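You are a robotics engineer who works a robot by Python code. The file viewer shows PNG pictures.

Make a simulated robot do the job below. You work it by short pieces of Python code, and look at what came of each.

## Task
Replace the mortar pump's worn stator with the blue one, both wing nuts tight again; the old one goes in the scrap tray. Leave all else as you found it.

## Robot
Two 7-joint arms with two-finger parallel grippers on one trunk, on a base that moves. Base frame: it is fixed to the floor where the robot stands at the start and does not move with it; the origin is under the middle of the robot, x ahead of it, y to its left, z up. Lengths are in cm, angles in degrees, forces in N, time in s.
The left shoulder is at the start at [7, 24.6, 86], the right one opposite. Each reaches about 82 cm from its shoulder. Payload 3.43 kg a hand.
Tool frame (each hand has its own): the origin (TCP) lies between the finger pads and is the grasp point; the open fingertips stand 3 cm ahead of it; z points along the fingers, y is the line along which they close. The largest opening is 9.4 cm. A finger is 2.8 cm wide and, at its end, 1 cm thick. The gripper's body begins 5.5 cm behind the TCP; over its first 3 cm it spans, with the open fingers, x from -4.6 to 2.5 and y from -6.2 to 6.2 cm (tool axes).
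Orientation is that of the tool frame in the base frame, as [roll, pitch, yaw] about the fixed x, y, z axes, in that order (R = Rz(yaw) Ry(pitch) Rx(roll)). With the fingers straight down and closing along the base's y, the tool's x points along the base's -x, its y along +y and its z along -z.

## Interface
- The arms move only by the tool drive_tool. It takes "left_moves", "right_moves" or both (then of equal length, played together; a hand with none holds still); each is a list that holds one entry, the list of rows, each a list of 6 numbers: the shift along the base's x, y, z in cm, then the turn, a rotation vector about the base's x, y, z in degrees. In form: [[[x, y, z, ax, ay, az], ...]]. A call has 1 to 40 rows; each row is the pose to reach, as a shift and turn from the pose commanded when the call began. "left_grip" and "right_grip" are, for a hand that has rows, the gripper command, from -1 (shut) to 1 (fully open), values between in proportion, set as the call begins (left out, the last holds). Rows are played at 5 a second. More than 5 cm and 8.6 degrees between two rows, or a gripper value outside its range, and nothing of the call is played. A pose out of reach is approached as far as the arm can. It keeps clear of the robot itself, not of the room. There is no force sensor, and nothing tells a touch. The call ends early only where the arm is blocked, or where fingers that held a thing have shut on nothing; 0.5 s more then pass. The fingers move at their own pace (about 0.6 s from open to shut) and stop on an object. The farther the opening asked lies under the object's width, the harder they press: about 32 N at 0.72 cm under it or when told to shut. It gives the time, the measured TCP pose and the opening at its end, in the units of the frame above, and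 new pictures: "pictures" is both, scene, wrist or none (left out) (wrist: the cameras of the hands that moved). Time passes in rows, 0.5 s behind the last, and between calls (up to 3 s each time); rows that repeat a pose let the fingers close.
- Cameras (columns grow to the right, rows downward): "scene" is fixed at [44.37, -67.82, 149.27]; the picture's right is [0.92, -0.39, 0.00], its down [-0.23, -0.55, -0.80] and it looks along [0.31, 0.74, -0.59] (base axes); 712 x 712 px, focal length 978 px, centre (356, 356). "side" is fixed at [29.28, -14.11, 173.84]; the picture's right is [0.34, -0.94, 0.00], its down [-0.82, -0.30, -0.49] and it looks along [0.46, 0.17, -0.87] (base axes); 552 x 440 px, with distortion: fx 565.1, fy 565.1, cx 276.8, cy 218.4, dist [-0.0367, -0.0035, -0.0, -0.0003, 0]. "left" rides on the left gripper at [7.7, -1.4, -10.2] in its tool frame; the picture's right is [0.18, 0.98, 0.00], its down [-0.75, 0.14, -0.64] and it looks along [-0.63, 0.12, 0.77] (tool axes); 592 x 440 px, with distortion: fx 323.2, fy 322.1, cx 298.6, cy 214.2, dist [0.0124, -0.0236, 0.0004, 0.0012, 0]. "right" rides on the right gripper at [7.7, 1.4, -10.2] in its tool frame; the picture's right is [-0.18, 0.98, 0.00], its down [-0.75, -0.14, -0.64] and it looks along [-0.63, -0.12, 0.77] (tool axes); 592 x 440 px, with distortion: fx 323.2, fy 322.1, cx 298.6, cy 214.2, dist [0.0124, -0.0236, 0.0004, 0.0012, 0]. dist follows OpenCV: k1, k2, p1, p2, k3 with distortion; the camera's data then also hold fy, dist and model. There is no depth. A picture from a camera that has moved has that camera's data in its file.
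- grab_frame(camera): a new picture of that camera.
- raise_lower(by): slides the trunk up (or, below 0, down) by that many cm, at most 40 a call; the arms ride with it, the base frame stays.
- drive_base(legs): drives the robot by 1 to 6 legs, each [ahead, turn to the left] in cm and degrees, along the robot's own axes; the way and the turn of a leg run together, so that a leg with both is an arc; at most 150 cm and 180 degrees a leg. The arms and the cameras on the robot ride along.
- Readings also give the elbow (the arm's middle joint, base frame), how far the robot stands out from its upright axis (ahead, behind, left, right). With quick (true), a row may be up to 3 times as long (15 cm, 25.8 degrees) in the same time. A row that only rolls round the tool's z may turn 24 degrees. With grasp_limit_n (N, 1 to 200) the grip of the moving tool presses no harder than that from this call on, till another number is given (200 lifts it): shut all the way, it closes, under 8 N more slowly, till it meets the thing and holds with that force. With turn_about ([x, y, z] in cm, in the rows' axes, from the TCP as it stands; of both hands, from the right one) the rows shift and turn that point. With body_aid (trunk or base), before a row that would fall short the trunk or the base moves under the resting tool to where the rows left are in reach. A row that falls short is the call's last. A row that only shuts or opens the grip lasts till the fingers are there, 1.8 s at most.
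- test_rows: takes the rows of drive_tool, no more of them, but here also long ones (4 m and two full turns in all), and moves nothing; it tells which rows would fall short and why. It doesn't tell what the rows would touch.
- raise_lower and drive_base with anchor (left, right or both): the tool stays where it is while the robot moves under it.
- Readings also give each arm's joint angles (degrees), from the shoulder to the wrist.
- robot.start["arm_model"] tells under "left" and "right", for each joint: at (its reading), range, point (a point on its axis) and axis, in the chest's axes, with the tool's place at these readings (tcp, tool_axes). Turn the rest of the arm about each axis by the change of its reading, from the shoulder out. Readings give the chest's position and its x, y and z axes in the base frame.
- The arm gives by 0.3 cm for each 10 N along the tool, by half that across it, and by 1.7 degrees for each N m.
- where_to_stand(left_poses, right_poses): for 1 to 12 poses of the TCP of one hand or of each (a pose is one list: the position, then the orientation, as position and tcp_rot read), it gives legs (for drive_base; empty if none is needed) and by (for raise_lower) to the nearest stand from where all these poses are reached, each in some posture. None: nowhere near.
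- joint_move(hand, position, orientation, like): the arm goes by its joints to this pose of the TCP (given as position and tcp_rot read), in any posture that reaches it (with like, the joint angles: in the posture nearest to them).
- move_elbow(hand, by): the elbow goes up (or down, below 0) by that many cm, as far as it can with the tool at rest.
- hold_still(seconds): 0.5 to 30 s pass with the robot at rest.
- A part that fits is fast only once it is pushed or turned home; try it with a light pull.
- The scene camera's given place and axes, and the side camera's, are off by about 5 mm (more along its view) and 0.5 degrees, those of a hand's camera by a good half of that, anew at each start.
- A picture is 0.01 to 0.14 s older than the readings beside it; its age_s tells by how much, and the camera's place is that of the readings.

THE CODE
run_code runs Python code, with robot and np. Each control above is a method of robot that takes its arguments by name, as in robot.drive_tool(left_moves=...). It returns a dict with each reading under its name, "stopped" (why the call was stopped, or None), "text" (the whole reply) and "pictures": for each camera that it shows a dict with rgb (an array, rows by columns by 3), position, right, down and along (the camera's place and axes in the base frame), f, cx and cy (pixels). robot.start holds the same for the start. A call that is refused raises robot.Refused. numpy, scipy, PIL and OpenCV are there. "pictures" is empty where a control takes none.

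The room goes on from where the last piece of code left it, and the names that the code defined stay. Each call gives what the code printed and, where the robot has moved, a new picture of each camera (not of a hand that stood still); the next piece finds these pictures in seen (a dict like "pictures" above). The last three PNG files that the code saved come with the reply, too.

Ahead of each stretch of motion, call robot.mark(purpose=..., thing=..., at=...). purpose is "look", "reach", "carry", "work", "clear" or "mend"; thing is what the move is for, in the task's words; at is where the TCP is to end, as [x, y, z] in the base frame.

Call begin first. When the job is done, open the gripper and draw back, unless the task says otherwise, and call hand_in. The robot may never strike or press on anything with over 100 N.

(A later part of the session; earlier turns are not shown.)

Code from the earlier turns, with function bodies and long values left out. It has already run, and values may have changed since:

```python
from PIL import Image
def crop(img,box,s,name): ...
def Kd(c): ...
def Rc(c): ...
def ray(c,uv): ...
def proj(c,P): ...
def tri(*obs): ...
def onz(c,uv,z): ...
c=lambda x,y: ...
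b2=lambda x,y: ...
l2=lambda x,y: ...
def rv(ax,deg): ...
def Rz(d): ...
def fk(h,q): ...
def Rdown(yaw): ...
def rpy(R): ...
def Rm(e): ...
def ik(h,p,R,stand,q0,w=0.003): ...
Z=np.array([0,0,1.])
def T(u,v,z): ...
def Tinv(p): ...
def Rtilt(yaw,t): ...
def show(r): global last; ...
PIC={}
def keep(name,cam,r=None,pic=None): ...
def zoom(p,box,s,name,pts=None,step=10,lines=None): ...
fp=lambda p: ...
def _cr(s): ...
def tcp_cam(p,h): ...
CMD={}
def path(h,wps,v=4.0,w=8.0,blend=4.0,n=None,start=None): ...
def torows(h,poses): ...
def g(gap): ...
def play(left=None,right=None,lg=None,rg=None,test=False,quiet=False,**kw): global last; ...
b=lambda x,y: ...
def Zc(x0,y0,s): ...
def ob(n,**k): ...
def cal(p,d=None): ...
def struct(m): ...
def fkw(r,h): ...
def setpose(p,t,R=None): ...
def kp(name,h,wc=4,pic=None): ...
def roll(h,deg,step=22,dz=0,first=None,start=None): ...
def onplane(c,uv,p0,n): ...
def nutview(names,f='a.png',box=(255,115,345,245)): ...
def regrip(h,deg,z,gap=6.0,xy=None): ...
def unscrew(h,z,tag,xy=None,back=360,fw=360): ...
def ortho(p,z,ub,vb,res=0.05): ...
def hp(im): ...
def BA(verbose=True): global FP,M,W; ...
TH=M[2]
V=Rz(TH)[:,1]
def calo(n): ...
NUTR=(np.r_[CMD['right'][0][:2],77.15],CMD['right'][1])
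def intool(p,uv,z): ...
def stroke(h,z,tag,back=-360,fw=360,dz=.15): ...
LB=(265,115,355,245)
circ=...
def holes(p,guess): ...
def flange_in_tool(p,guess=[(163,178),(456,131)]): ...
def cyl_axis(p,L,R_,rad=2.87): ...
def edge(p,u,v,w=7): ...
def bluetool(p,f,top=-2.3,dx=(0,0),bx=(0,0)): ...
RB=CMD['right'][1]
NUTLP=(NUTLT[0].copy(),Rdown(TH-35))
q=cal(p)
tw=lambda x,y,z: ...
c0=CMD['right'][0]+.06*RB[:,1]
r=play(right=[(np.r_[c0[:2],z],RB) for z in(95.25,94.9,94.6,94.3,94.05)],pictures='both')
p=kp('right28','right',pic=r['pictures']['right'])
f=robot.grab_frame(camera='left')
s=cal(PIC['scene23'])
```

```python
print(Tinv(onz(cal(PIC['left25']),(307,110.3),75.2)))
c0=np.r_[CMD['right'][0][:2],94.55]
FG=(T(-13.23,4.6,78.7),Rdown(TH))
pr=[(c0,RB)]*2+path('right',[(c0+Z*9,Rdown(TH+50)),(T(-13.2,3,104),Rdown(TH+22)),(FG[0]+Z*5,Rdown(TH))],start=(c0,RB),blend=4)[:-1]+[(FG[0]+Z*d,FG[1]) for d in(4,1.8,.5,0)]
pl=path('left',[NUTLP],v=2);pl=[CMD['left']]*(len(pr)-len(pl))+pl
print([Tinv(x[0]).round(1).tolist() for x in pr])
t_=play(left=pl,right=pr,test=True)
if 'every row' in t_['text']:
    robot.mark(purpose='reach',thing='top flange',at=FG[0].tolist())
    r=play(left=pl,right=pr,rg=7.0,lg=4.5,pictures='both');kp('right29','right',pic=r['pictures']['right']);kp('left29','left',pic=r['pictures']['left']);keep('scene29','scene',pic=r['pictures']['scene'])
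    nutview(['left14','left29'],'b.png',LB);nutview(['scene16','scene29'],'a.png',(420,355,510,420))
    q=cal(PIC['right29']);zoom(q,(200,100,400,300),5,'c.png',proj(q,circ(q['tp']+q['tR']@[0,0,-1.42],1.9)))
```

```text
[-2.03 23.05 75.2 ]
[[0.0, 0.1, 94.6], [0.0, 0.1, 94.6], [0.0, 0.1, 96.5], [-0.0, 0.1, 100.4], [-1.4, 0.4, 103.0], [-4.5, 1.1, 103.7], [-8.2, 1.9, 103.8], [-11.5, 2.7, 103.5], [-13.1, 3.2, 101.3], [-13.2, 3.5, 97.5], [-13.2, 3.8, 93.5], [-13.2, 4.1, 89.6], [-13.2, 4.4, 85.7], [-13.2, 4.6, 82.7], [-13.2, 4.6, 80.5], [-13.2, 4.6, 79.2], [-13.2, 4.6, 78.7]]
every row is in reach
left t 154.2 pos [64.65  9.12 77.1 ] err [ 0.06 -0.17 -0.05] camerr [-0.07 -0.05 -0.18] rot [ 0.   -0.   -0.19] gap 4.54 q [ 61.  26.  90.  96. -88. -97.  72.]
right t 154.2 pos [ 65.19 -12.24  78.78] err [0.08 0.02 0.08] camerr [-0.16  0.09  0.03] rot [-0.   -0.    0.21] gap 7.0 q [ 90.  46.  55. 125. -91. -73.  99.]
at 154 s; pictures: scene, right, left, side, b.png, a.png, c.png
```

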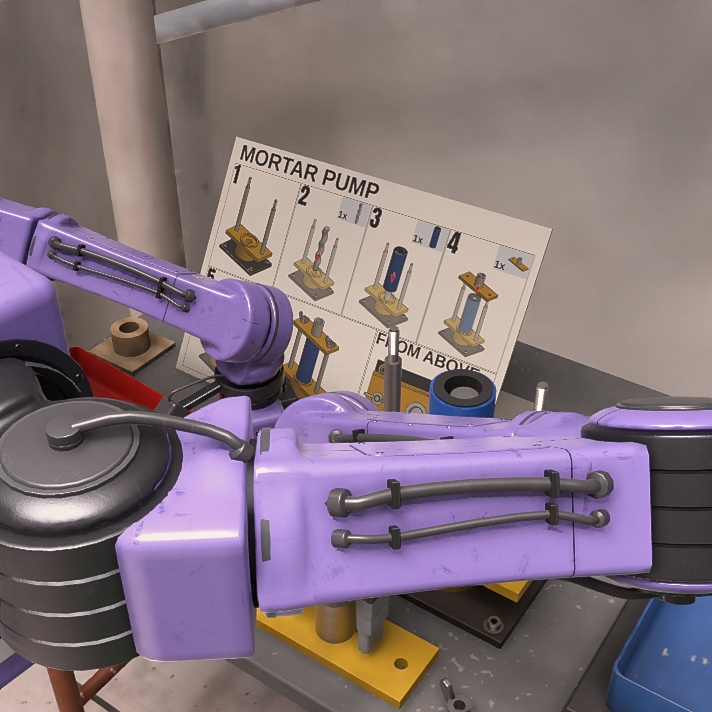

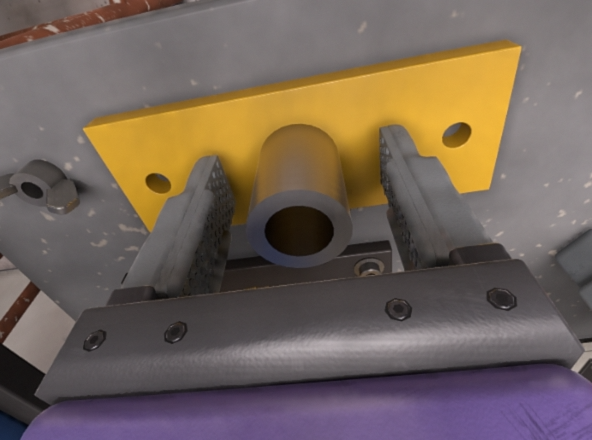

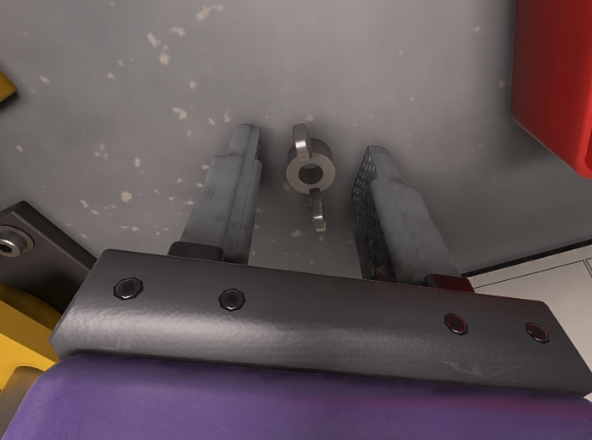

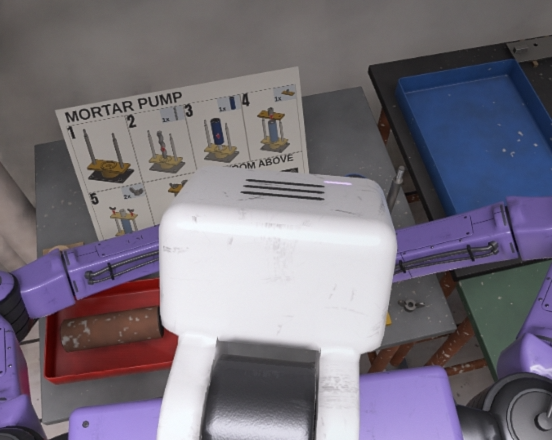

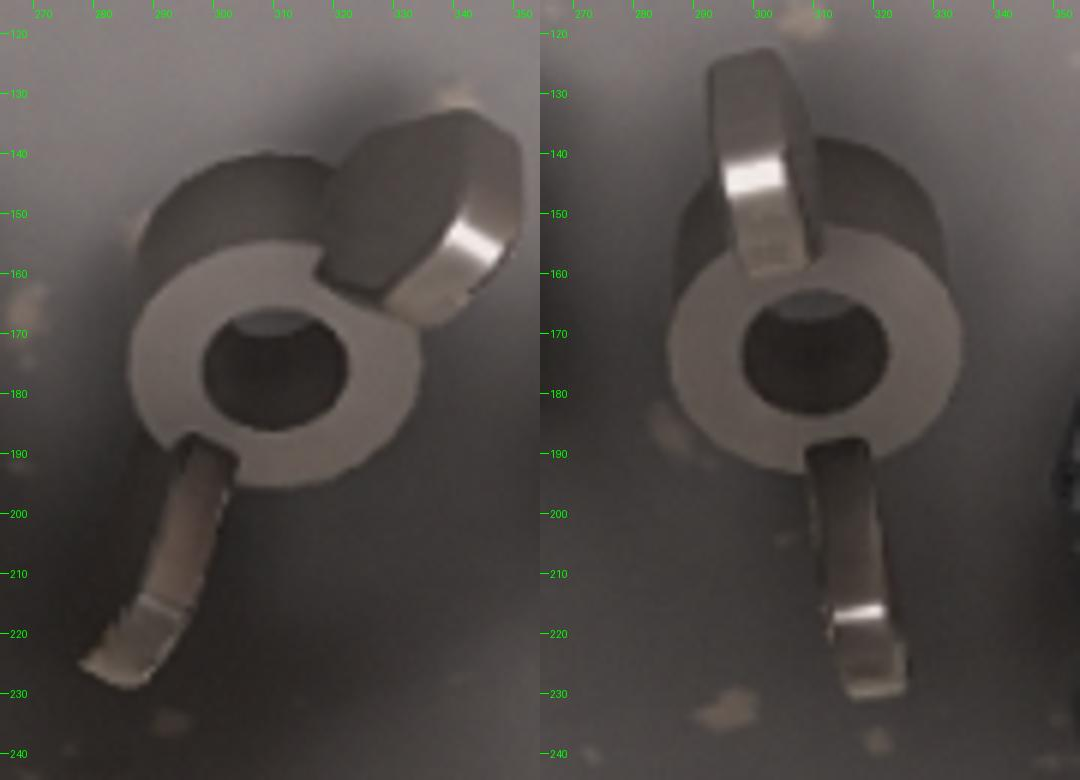

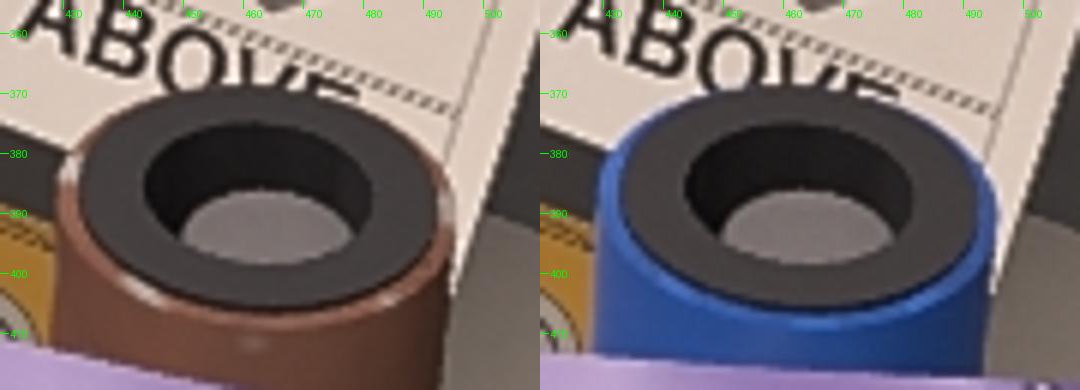

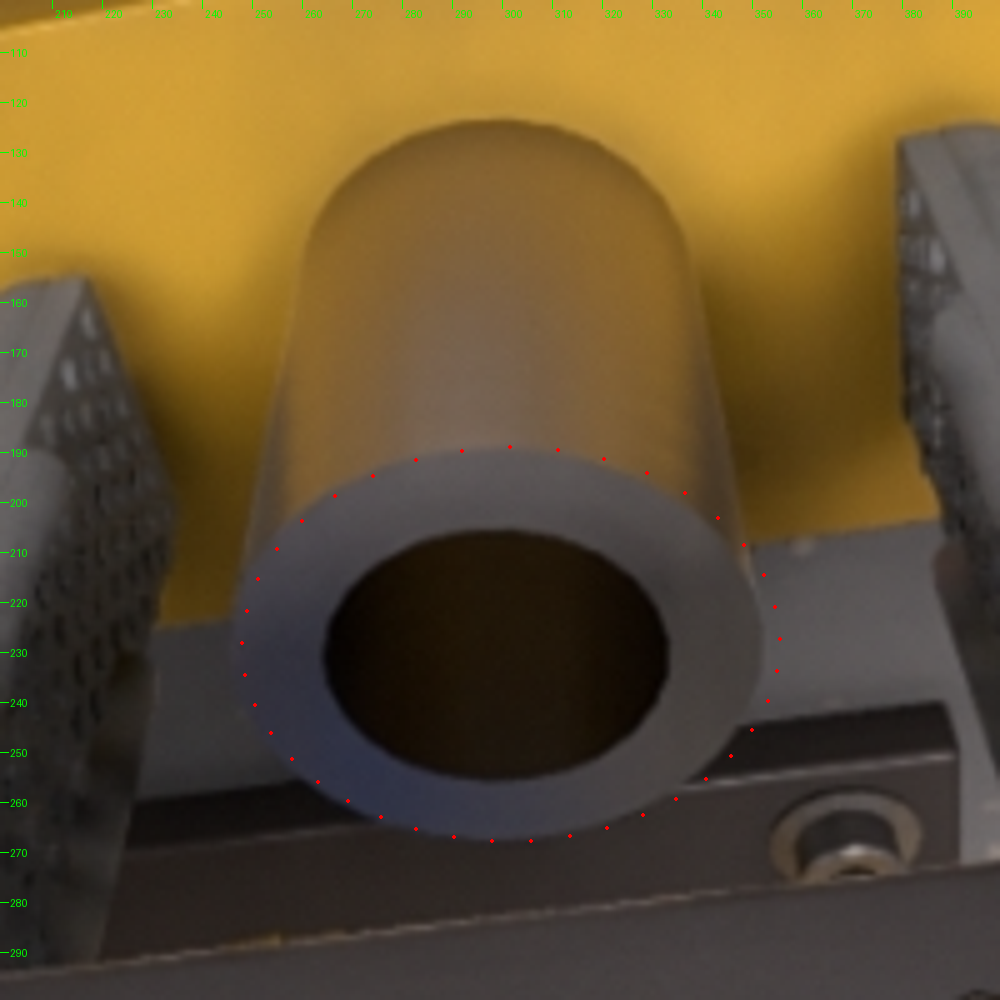

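```python
RL=CMD['left'][1]
r=play(left=[(CMD['left'][0]+.08*RL[:,0],RL)],right=[(CMD['right'][0]-.1*V,CMD['right'][1])],lg=0,rg=0)
def smooth(P,n):
    P=np.array(P);d=np.r_[0,np.cumsum(np.linalg.norm(np.diff(P,axis=0),axis=1))]
    w=np.minimum(np.minimum(np.arange(1,n+1),np.arange(n,0,-1))-.5,3.5);s=np.cumsum(w)/w.sum()*d[-1]
    return [np.array([np.interp(x,d,P[:,k]) for k in range(3)]) for x in s]
RF=CMD['right'][1]
dense=[CMD['right'][0]]+[x[0] for x in path('right',[(T(-12,3,108),None),(T(-2,.3,107.6),None),(T(0.07,0,106.6),None)],v=.5,blend=6)]
pr=[(x,RF) for x in smooth(dense,17)]
pl=path('left',[(CMD['left'][0]+Z*4,Rdown(TH-30)),(T(-1,24,106),Rdown(100))],n=17)
print([Tinv(x[0]).round(1).tolist() for x in pr])
robot.mark(purpose='carry',thing='top flange',at=T(0,0,101.7).tolist())
r=play(left=pl,right=pr,pictures='wrist');p=kp('right30','right',pic=r['pictures']['right']);kp('left30','left',pic=r['pictures']['left'])
cF,aF=flange_in_tool(p,[(160,181),(456,133)]);print(cF,aF,Tinv(p['tp']+p['tR']@cF))
q=cal(p);zoom(q,(70,0,540,250),3,'a.png',proj(q,circ(W['studR'],.4,10)+circ(W['studL'],.4,10)+[W[k] for k in('low1','low2','bolt2')]+circ(T(0,0,96.88),2.62)),20)
```

```text
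left t 155.0 pos [64.47  9.06 77.23] err [-0.04 -0.23  0.08] camerr None rot [-0.   -0.1  -0.19] gap 1.84 q [ 61.  26.  90.  96. -88. -97.  73.]
right t 155.0 pos [ 65.22 -12.28  78.77] err [0.06 0.06 0.07] camerr None rot [ 0.05 -0.08  0.21] gap 3.81 q [ 90.  46.  55. 125. -91. -73.  99.]
[[-13.2, 4.5, 79.1], [-13.2, 4.4, 80.4], [-13.1, 4.3, 82.5], [-12.9, 4.2, 85.4], [-12.8, 4.0, 88.4], [-12.7, 3.9, 91.3], [-12.6, 3.7, 94.3], [-12.5, 3.6, 97.2], [-12.3, 3.4, 100.2], [-12.2, 3.2, 103.1], [-11.4, 2.9, 105.9], [-9.1, 2.2, 107.6], [-6.3, 1.5, 107.8], [-3.5, 0.7, 107.7], [-1.4, 0.2, 107.3], [-0.3, 0.1, 106.8], [0.1, 0.0, 106.6]]
left t 159.5 pos [ 64.76  10.48 105.99] err [-0.12 -0.19 -0.01] camerr [-0.02 -0.11  0.01] rot [ 0.06  0.21 -0.3 ] gap 1.84 q [122.  28.  70. 105. -34. -97. 172.]
right t 159.5 pos [ 78.73  -8.96 106.63] err [-0.05 -0.04  0.03] camerr [-0.12  0.02 -0.01] rot [-0.08 -0.05  0.21] gap 3.81 q [ 119.   47.   71.  106.  -36. -107.   83.]
[-0.07  0.02  3.86] 0.06428412294515846 [  0.1    0.02 102.74]
at 160 s; pictures: scene, right, left, side, a.png
```

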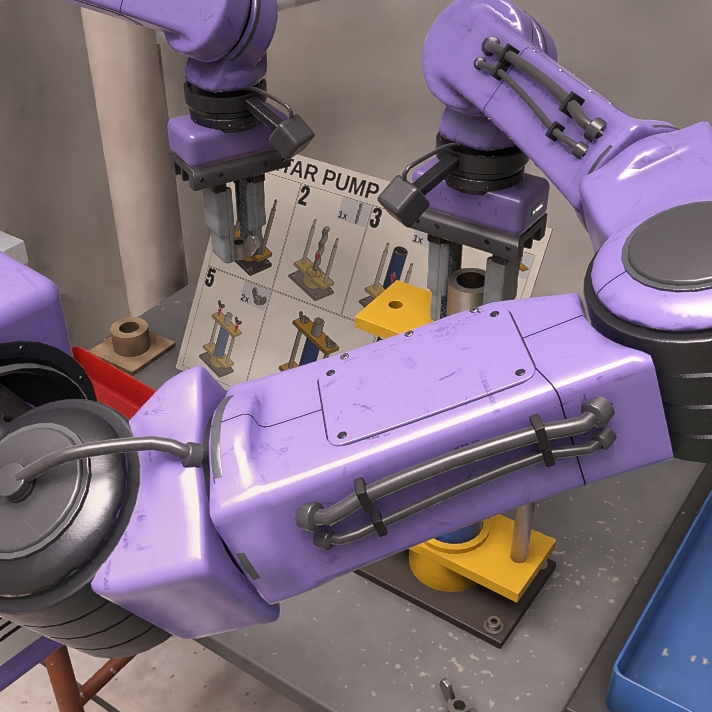

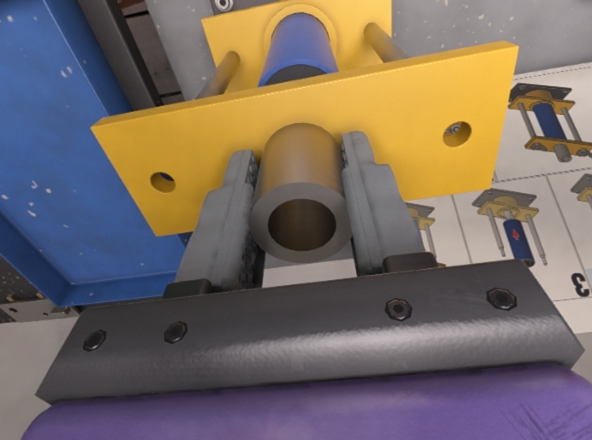

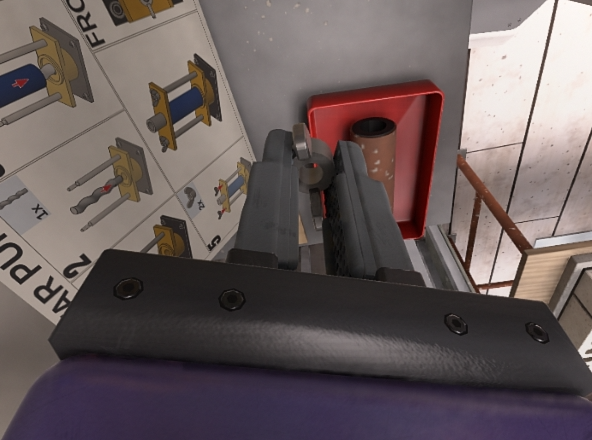

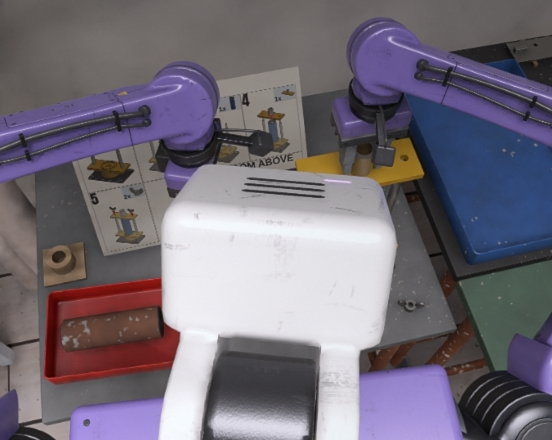

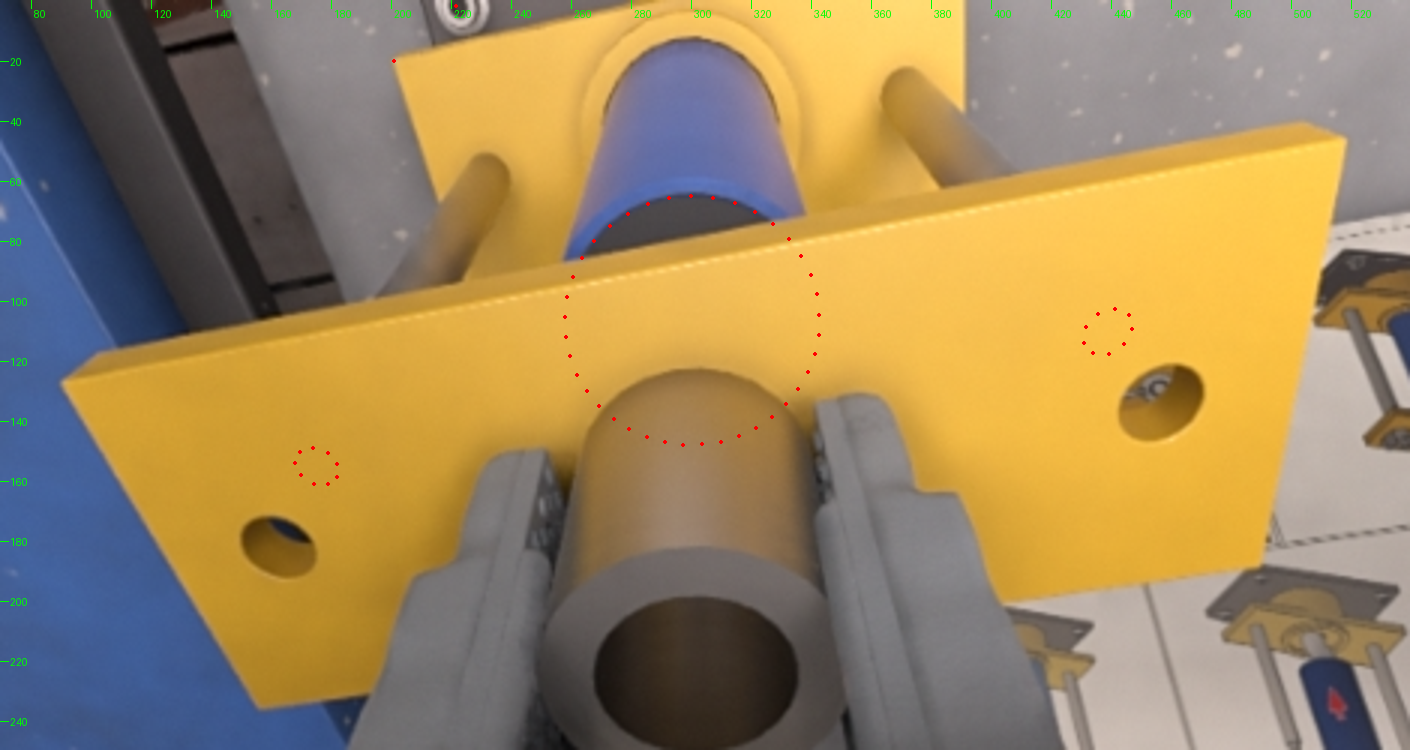

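```python
r=play(right=[(T(-.07,0,z),RF) for z in(106.2,105.6,105.15,104.7,104.3)],pictures='wrist');p=kp('right31','right',pic=r['pictures']['right'])
q=cal(p);zoom(q,(70,0,540,250),3,'a.png',proj(q,circ(W['studR'],.4,10)+circ(W['studL'],.4,10)),20)
```

```text
right t 160.9 pos [ 78.61  -9.03 104.35] err [-0.05 -0.03  0.05] camerr [-0.1   0.09 -0.02] rot [-0.08 -0.05  0.21] gap 3.81 q [ 118.   48.   70.  107.  -40. -104.   82.]
at 161 s; pictures: scene, right, side, a.png
```

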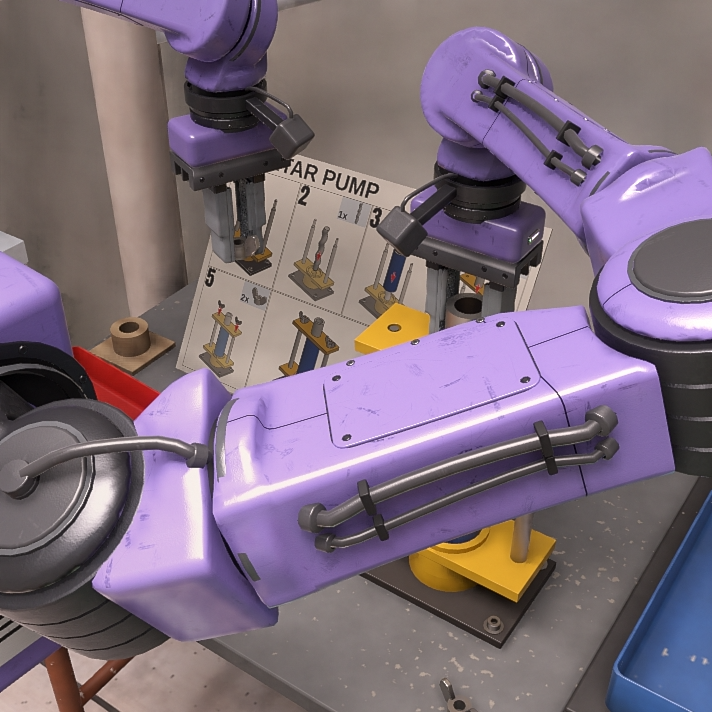

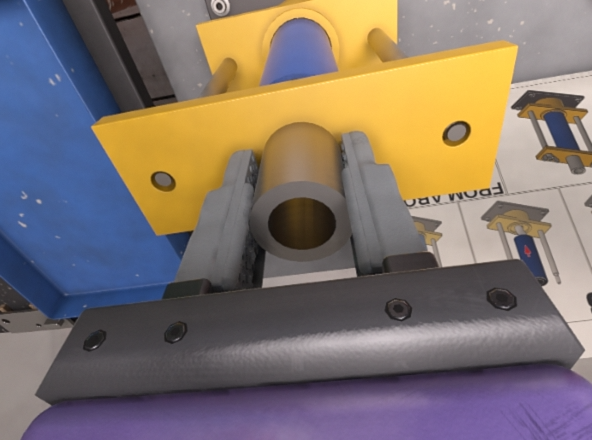

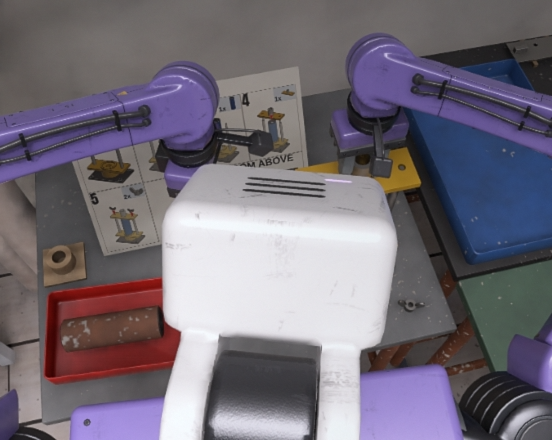

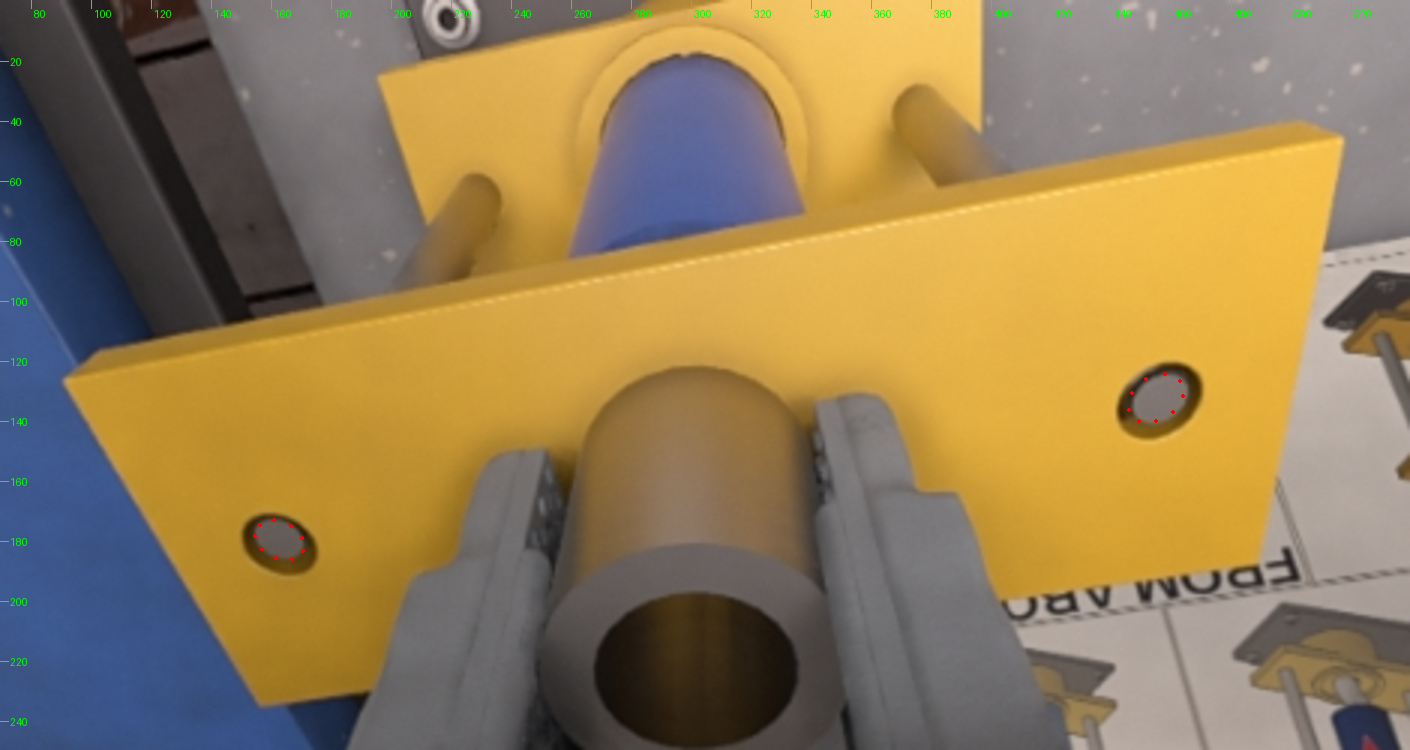

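```python
robot.mark(purpose='work',thing='top flange',at=T(0,0,102).tolist())
r=play(right=[(T(-.07,0,z),RF) for z in(103.7,102.9,102.3,101.95,101.7)],pictures='wrist');p=kp('right32','right',pic=r['pictures']['right'])
print(flange_in_tool(PIC['right31'],[(162,181),(456,133)]))
Image.fromarray(np.vstack([PIC['right14']['rgb'][20:270,70:540],p['rgb'][20:270,70:540]])).resize((1175,1250),Image.BICUBIC).save('a.png')
nutview(['left29','left30'],'b.png',LB)
```

```text
right t 162.2 pos [ 78.58  -8.9  102.18] err [-0.08  0.1   0.48] camerr [-0.08  0.08  0.31] rot [-0.08 -0.05  0.21] gap 3.77 q [ 116.   48.   69.  108.  -43. -100.   81.]
(array([-0.08,  0.01,  3.94]), np.float64(0.08824545265764515))
at 162 s; pictures: scene, right, side, a.png, b.png
```

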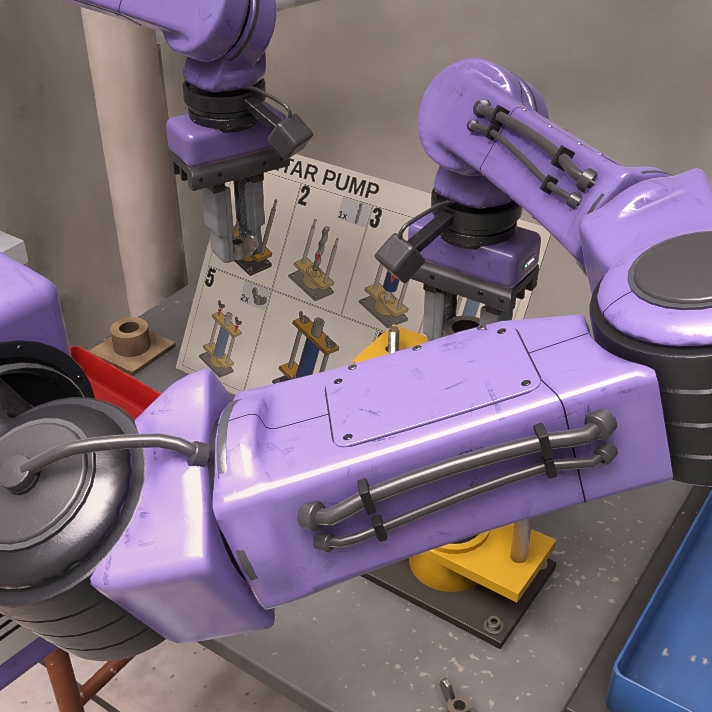

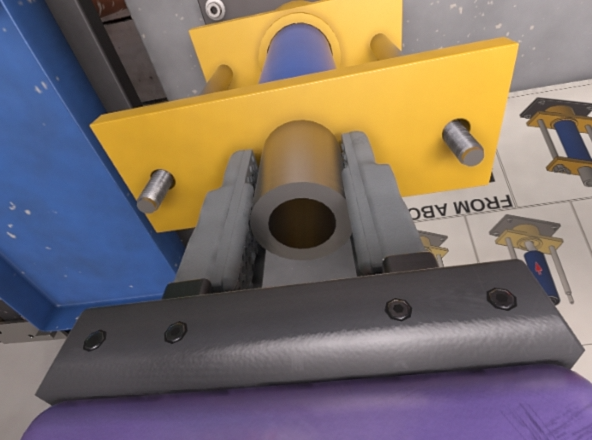

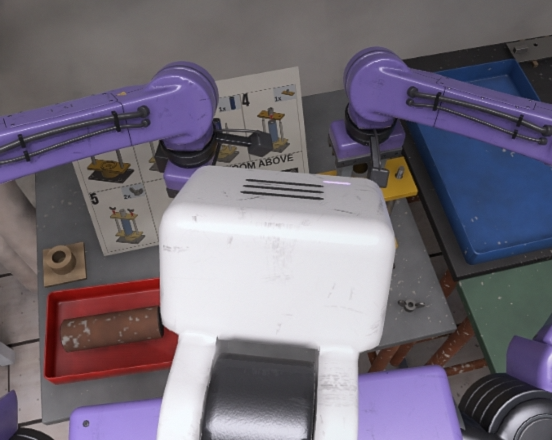

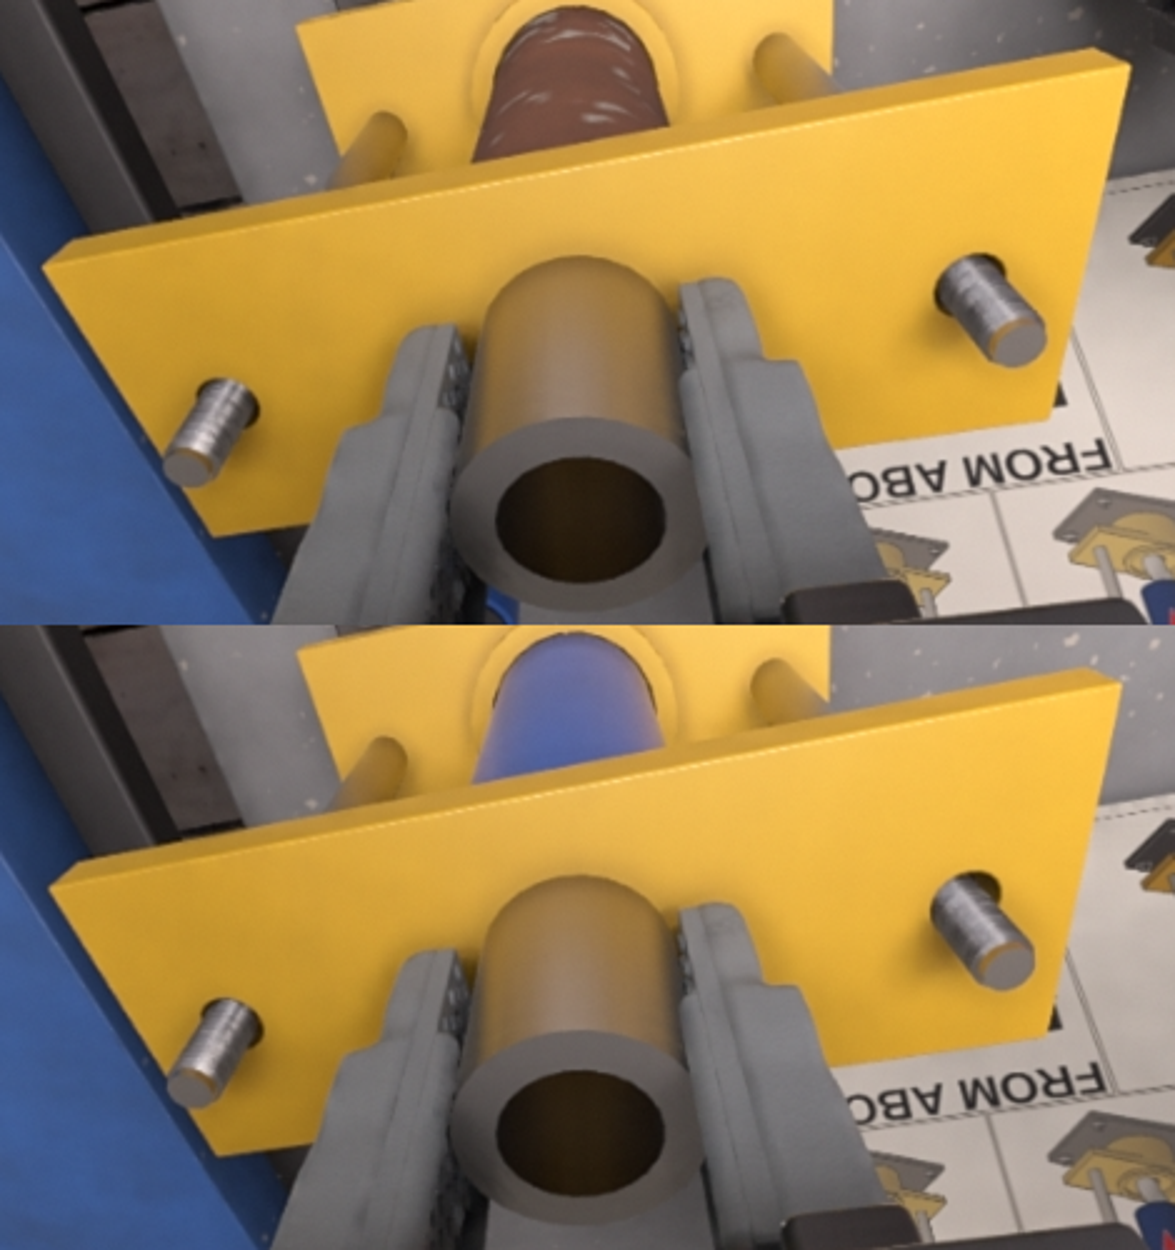

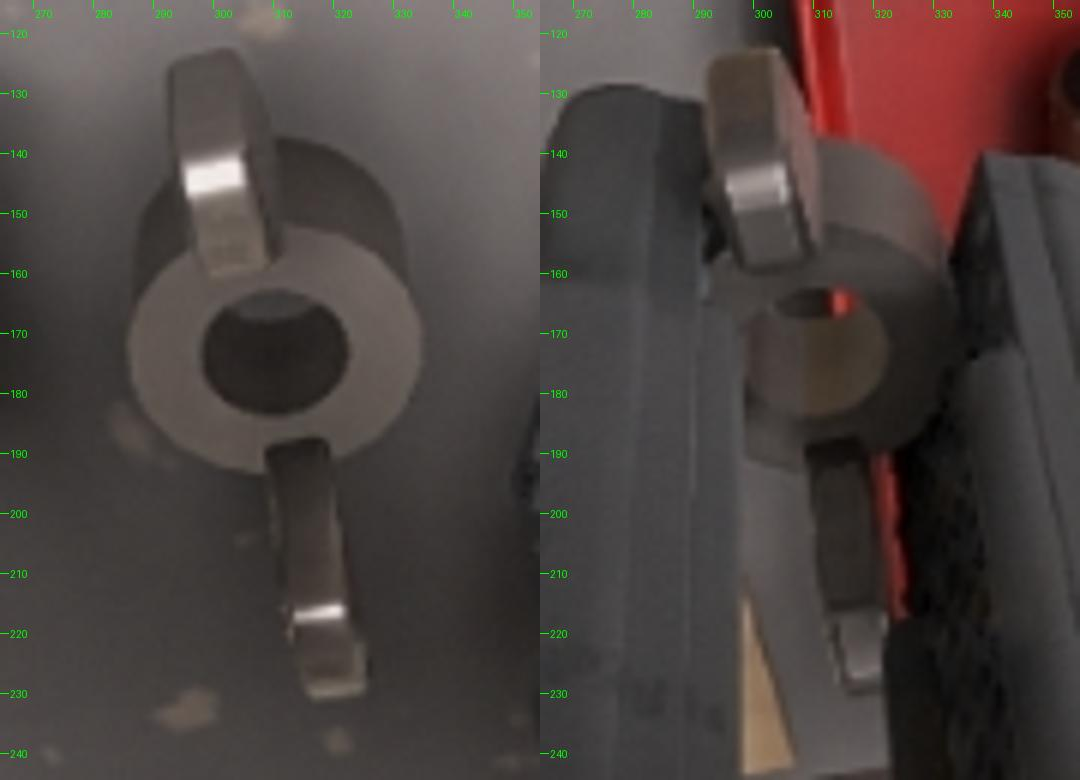

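```python
c0=T(-.07,0,102.05)
NUTRP=(NUTR[0].copy(),Rdown(80))
pr=[(c0,RF)]*2+path('right',[(c0+Z*7,Rdown(TH+4)),(T(-14,-9,107),Rdown(60)),(NUTRP[0]+Z*5,NUTRP[1])],start=(c0,RF),blend=3)[:-1]+[(NUTRP[0]+Z*d,NUTRP[1]) for d in(4,1.8,.5,0)]
RL=Rdown(107);SL=np.array([74.79,-2.93,0])-.06*RL[:,0]
pl=path('left',[(SL+Z*106+V*1,RL),(SL+Z*104.15,RL)],v=3,blend=2);pl=[CMD['left']]*(len(pr)-len(pl))+pl
for x,y in zip(pl,pr): print(Tinv(x[0]),Tinv(y[0]))
t_=play(left=pl,right=pr,test=True)
if 'every row' in t_['text']:
    robot.mark(purpose='carry',thing='left wing nut',at=(SL+Z*102).tolist())
    r=play(left=pl,right=pr,rg=5.4,pictures='both');kp('right33','right',pic=r['pictures']['right']);kp('left33','left',pic=r['pictures']['left']);keep('scene33','scene',pic=r['pictures']['scene'])
    nutview(['right11','right33'],'b.png');nutview(['scene9','scene33'],'a.png',(345,280,490,400))
    q=cal(PIC['left33']);zoom(q,(200,0,420,240),5,'c.png',proj(q,circ(W['studL'],.4,12)+circ(np.r_[W['studL'][:2],98.08],.62,12)+circ(W['spout'],1.9)))
```

```text
[ -1.  24. 106.] [ -0.07  -0.   102.05]
[ -1.  24. 106.] [ -0.07  -0.   102.05]
[ -1.  24. 106.] [ -0.07  -0.   103.92]
[ -1.  24. 106.] [ -0.25  -0.12 107.41]
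[ -1.  24. 106.] [ -2.05  -1.28 108.72]
[ -1.  24. 106.] [ -5.13  -3.27 108.3 ]
[ -1.  24. 106.] [ -8.25  -5.28 107.85]
[ -1.  24. 106.] [-11.36  -7.3  107.39]
[ -1.  24. 106.] [-13.59  -8.73 106.  ]
[ -1.  24. 106.] [-14.02  -8.99 102.69]
[ -1.  24. 106.] [-14.03  -8.99  98.96]
[ -1.  24. 106.] [-14.05  -8.98  95.22]
[ -0.91  22.51 106.  ] [-14.07  -8.98  91.49]
[ -0.72  19.54 106.  ] [-14.08  -8.97  87.75]
[ -0.54  16.57 106.  ] [-14.1   -8.97  84.02]
[ -0.35  13.59 106.  ] [-14.11  -8.97  81.15]
[ -0.17  10.62 106.  ] [-14.11  -8.97  78.95]
[ -0.03   7.99 105.42] [-14.11  -8.97  77.65]
[ -0.02   7.26 104.15] [-14.11  -8.97  77.15]
every row is in reach
left t 167.4 pos [ 74.7   -2.88 104.12] err [-0.07 -0.01 -0.03] camerr [-0.09 -0.12 -0.21] rot [0.1  0.03 0.1 ] gap 1.84 q [126. -10.  58.  72. -17. -86. 168.]
right t 167.4 pos [ 71.75 -24.19  77.28] err [ 0.03 -0.05  0.13] camerr [ 0.03 -0.13 -0.04] rot [0.03 0.2  0.3 ] gap 5.38 q [ 92.  72.  50. 125. -94. -70.  24.]
at 167 s; pictures: scene, right, left, side, b.png, a.png, c.png
```

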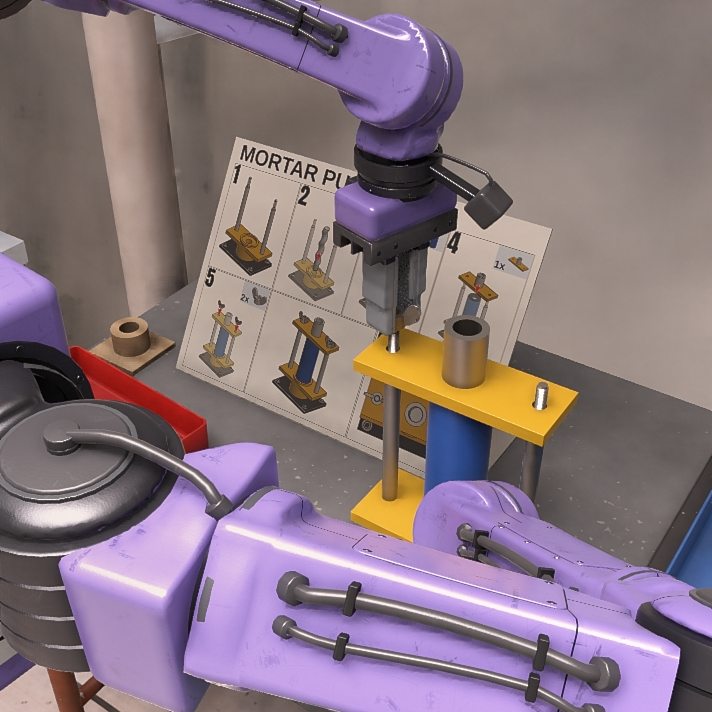

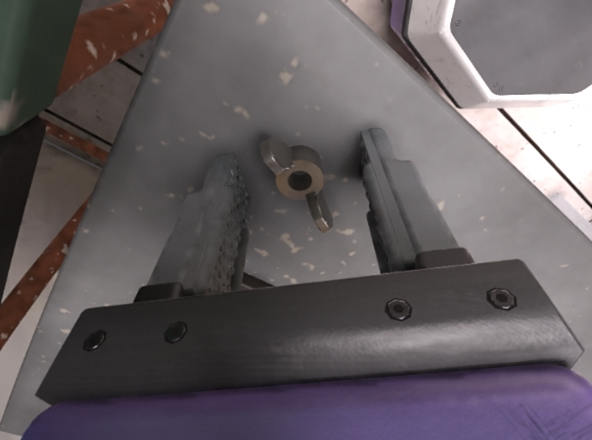

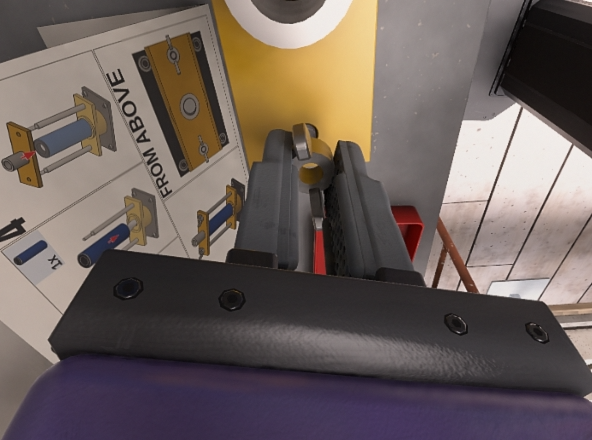

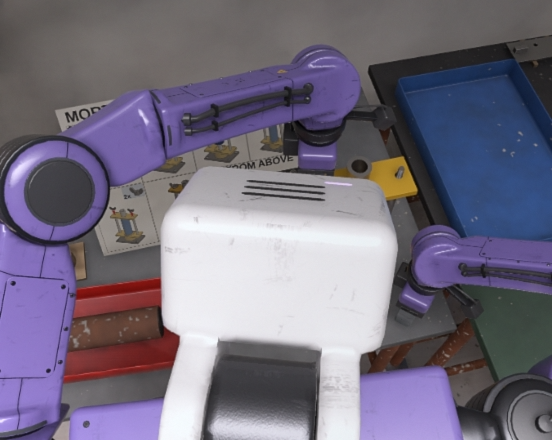

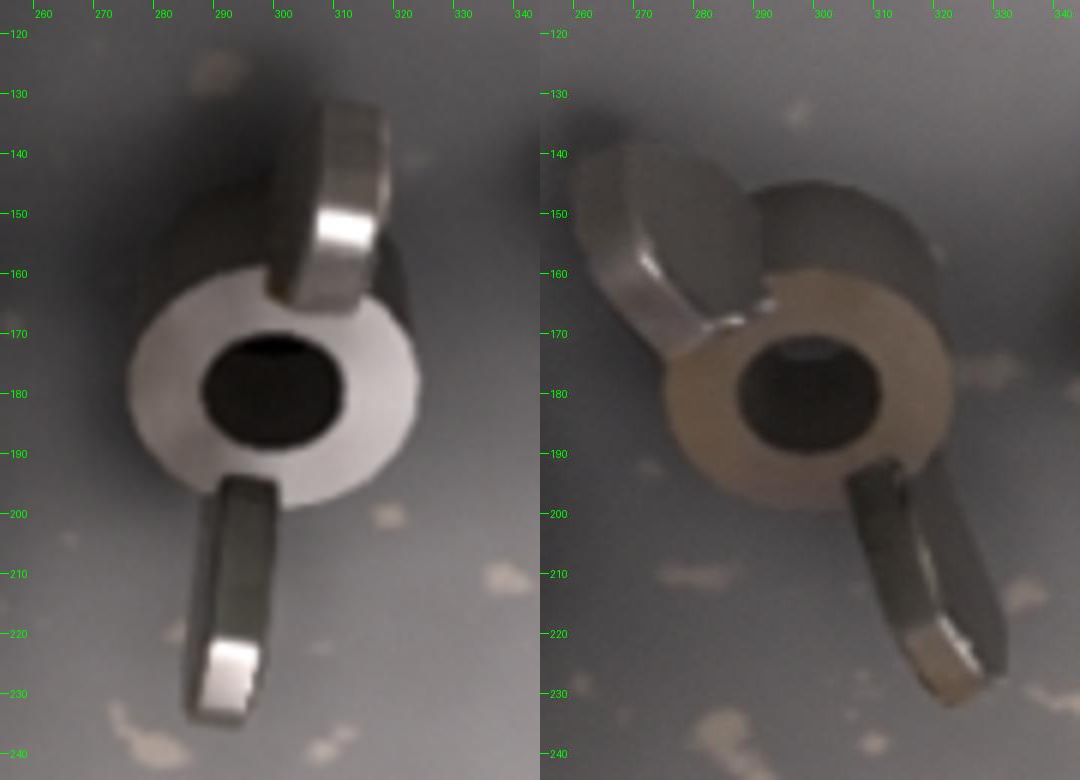

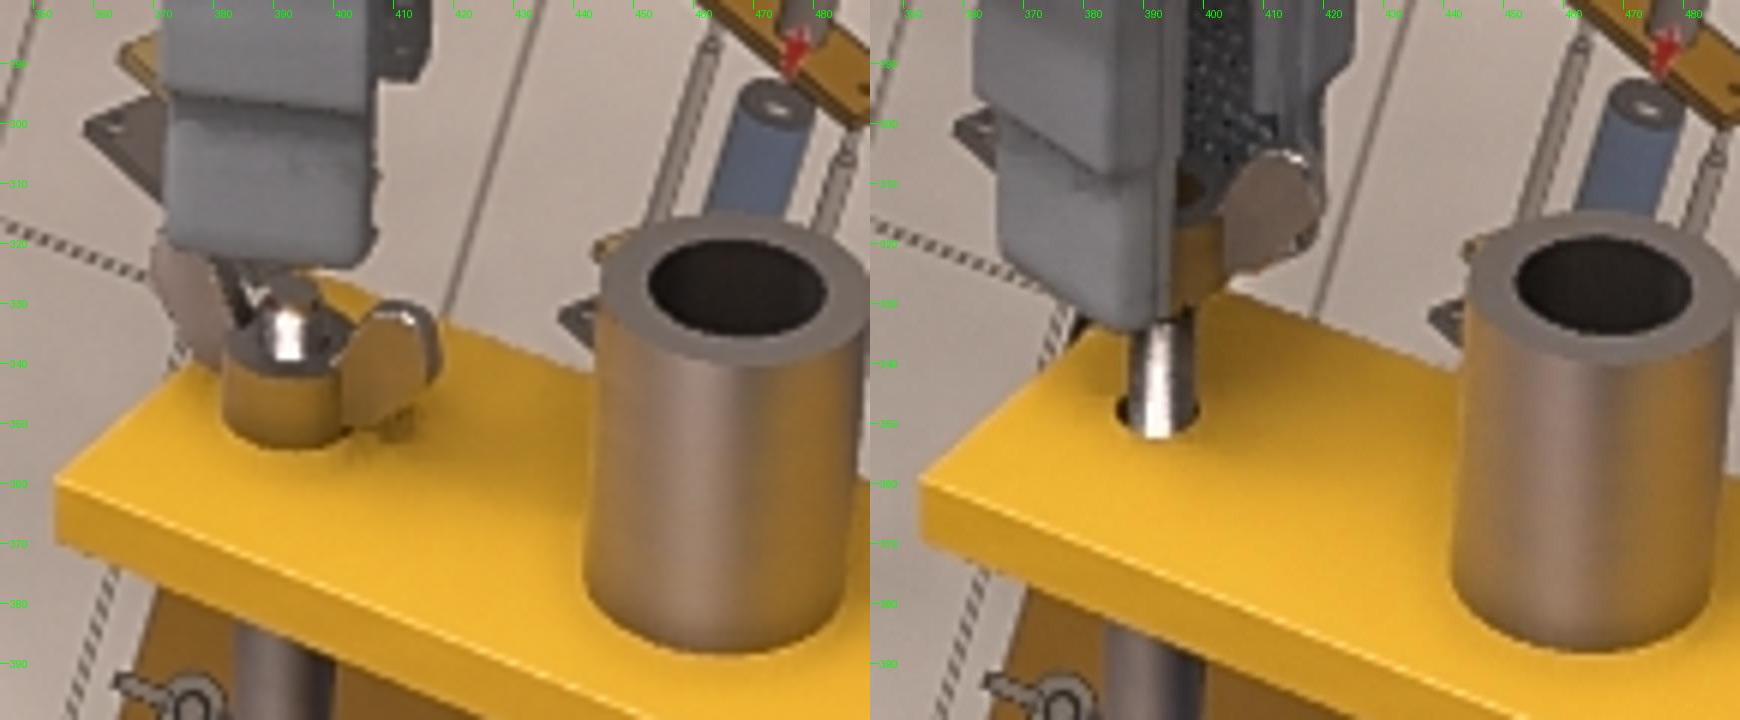

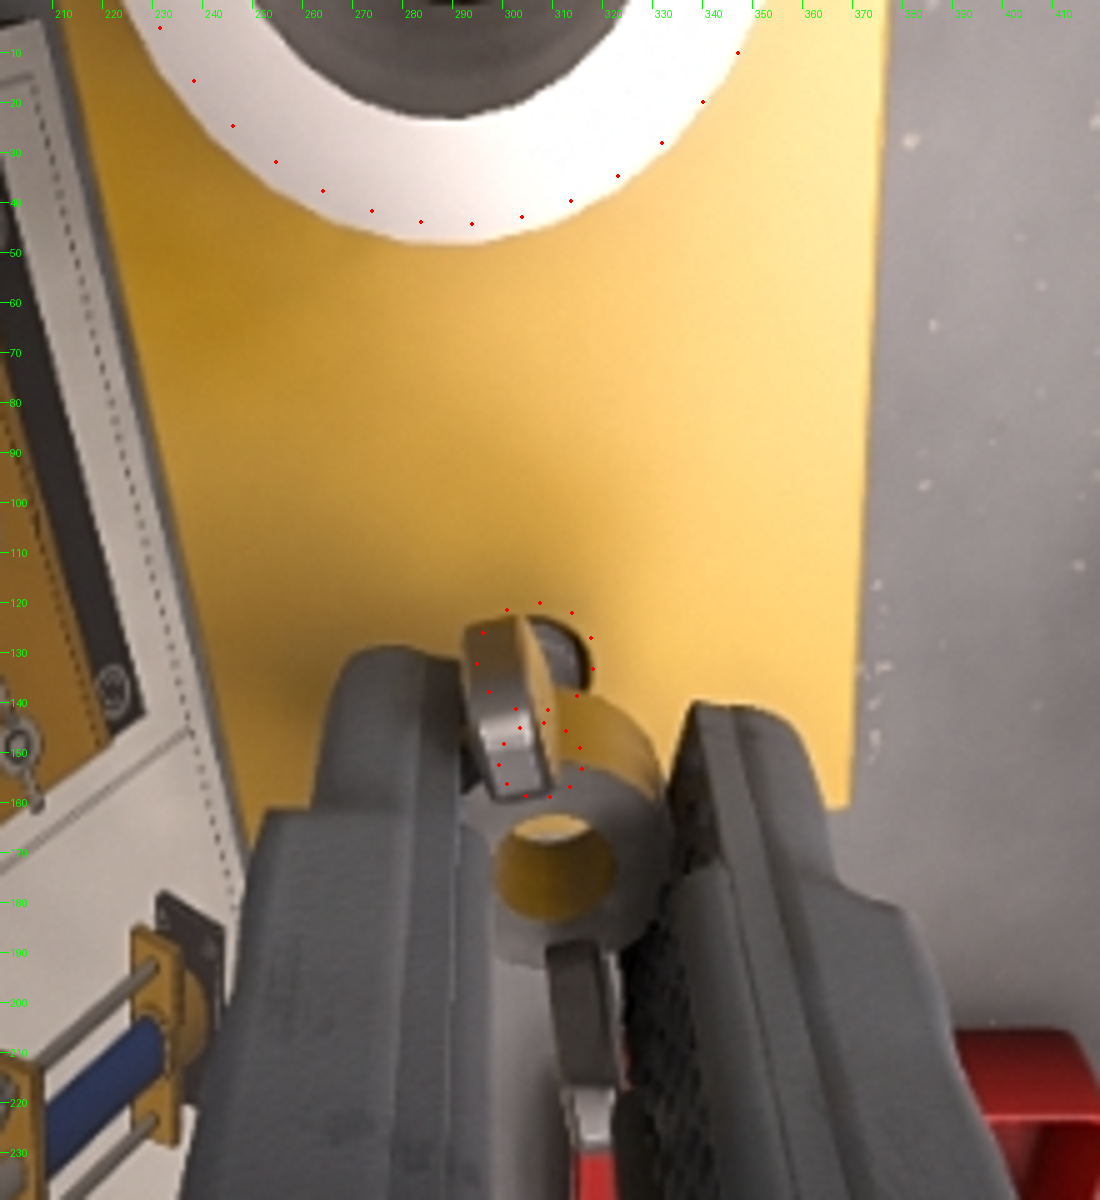

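```python
SL=SL-.06*RL[:,0]-.03*RL[:,1]
r=play(left=[(SL+Z*z,RL) for z in(103.9,103.6,103.3,103.0,102.7)],right=[CMD['right']],rg=0,pictures='both');kp('right34','right',pic=r['pictures']['right']);kp('left34','left',pic=r['pictures']['left']);keep('scene34','scene',pic=r['pictures']['scene'])
nutview(['left33','left34'],'b.png',LB);nutview(['scene33','scene34'],'a.png',(345,280,490,400));nutview(['right33','right34'],'c.png')
```

```text
left t 169.2 pos [ 74.66  -2.87 102.61] err [-0.12 -0.06 -0.09] camerr [-0.14 -0.04 -0.19] rot [0.1  0.03 0.1 ] gap 1.84 q [125. -10.  57.  72. -18. -84. 168.]
right t 169.2 pos [ 71.78 -24.03  77.31] err [0.06 0.11 0.16] camerr [-0.08 -0.08  0.05] rot [0.02 0.1  0.3 ] gap 1.84 q [ 92.  72.  50. 125. -94. -70.  25.]
at 169 s; pictures: scene, right, left, side, b.png, a.png, c.png
```

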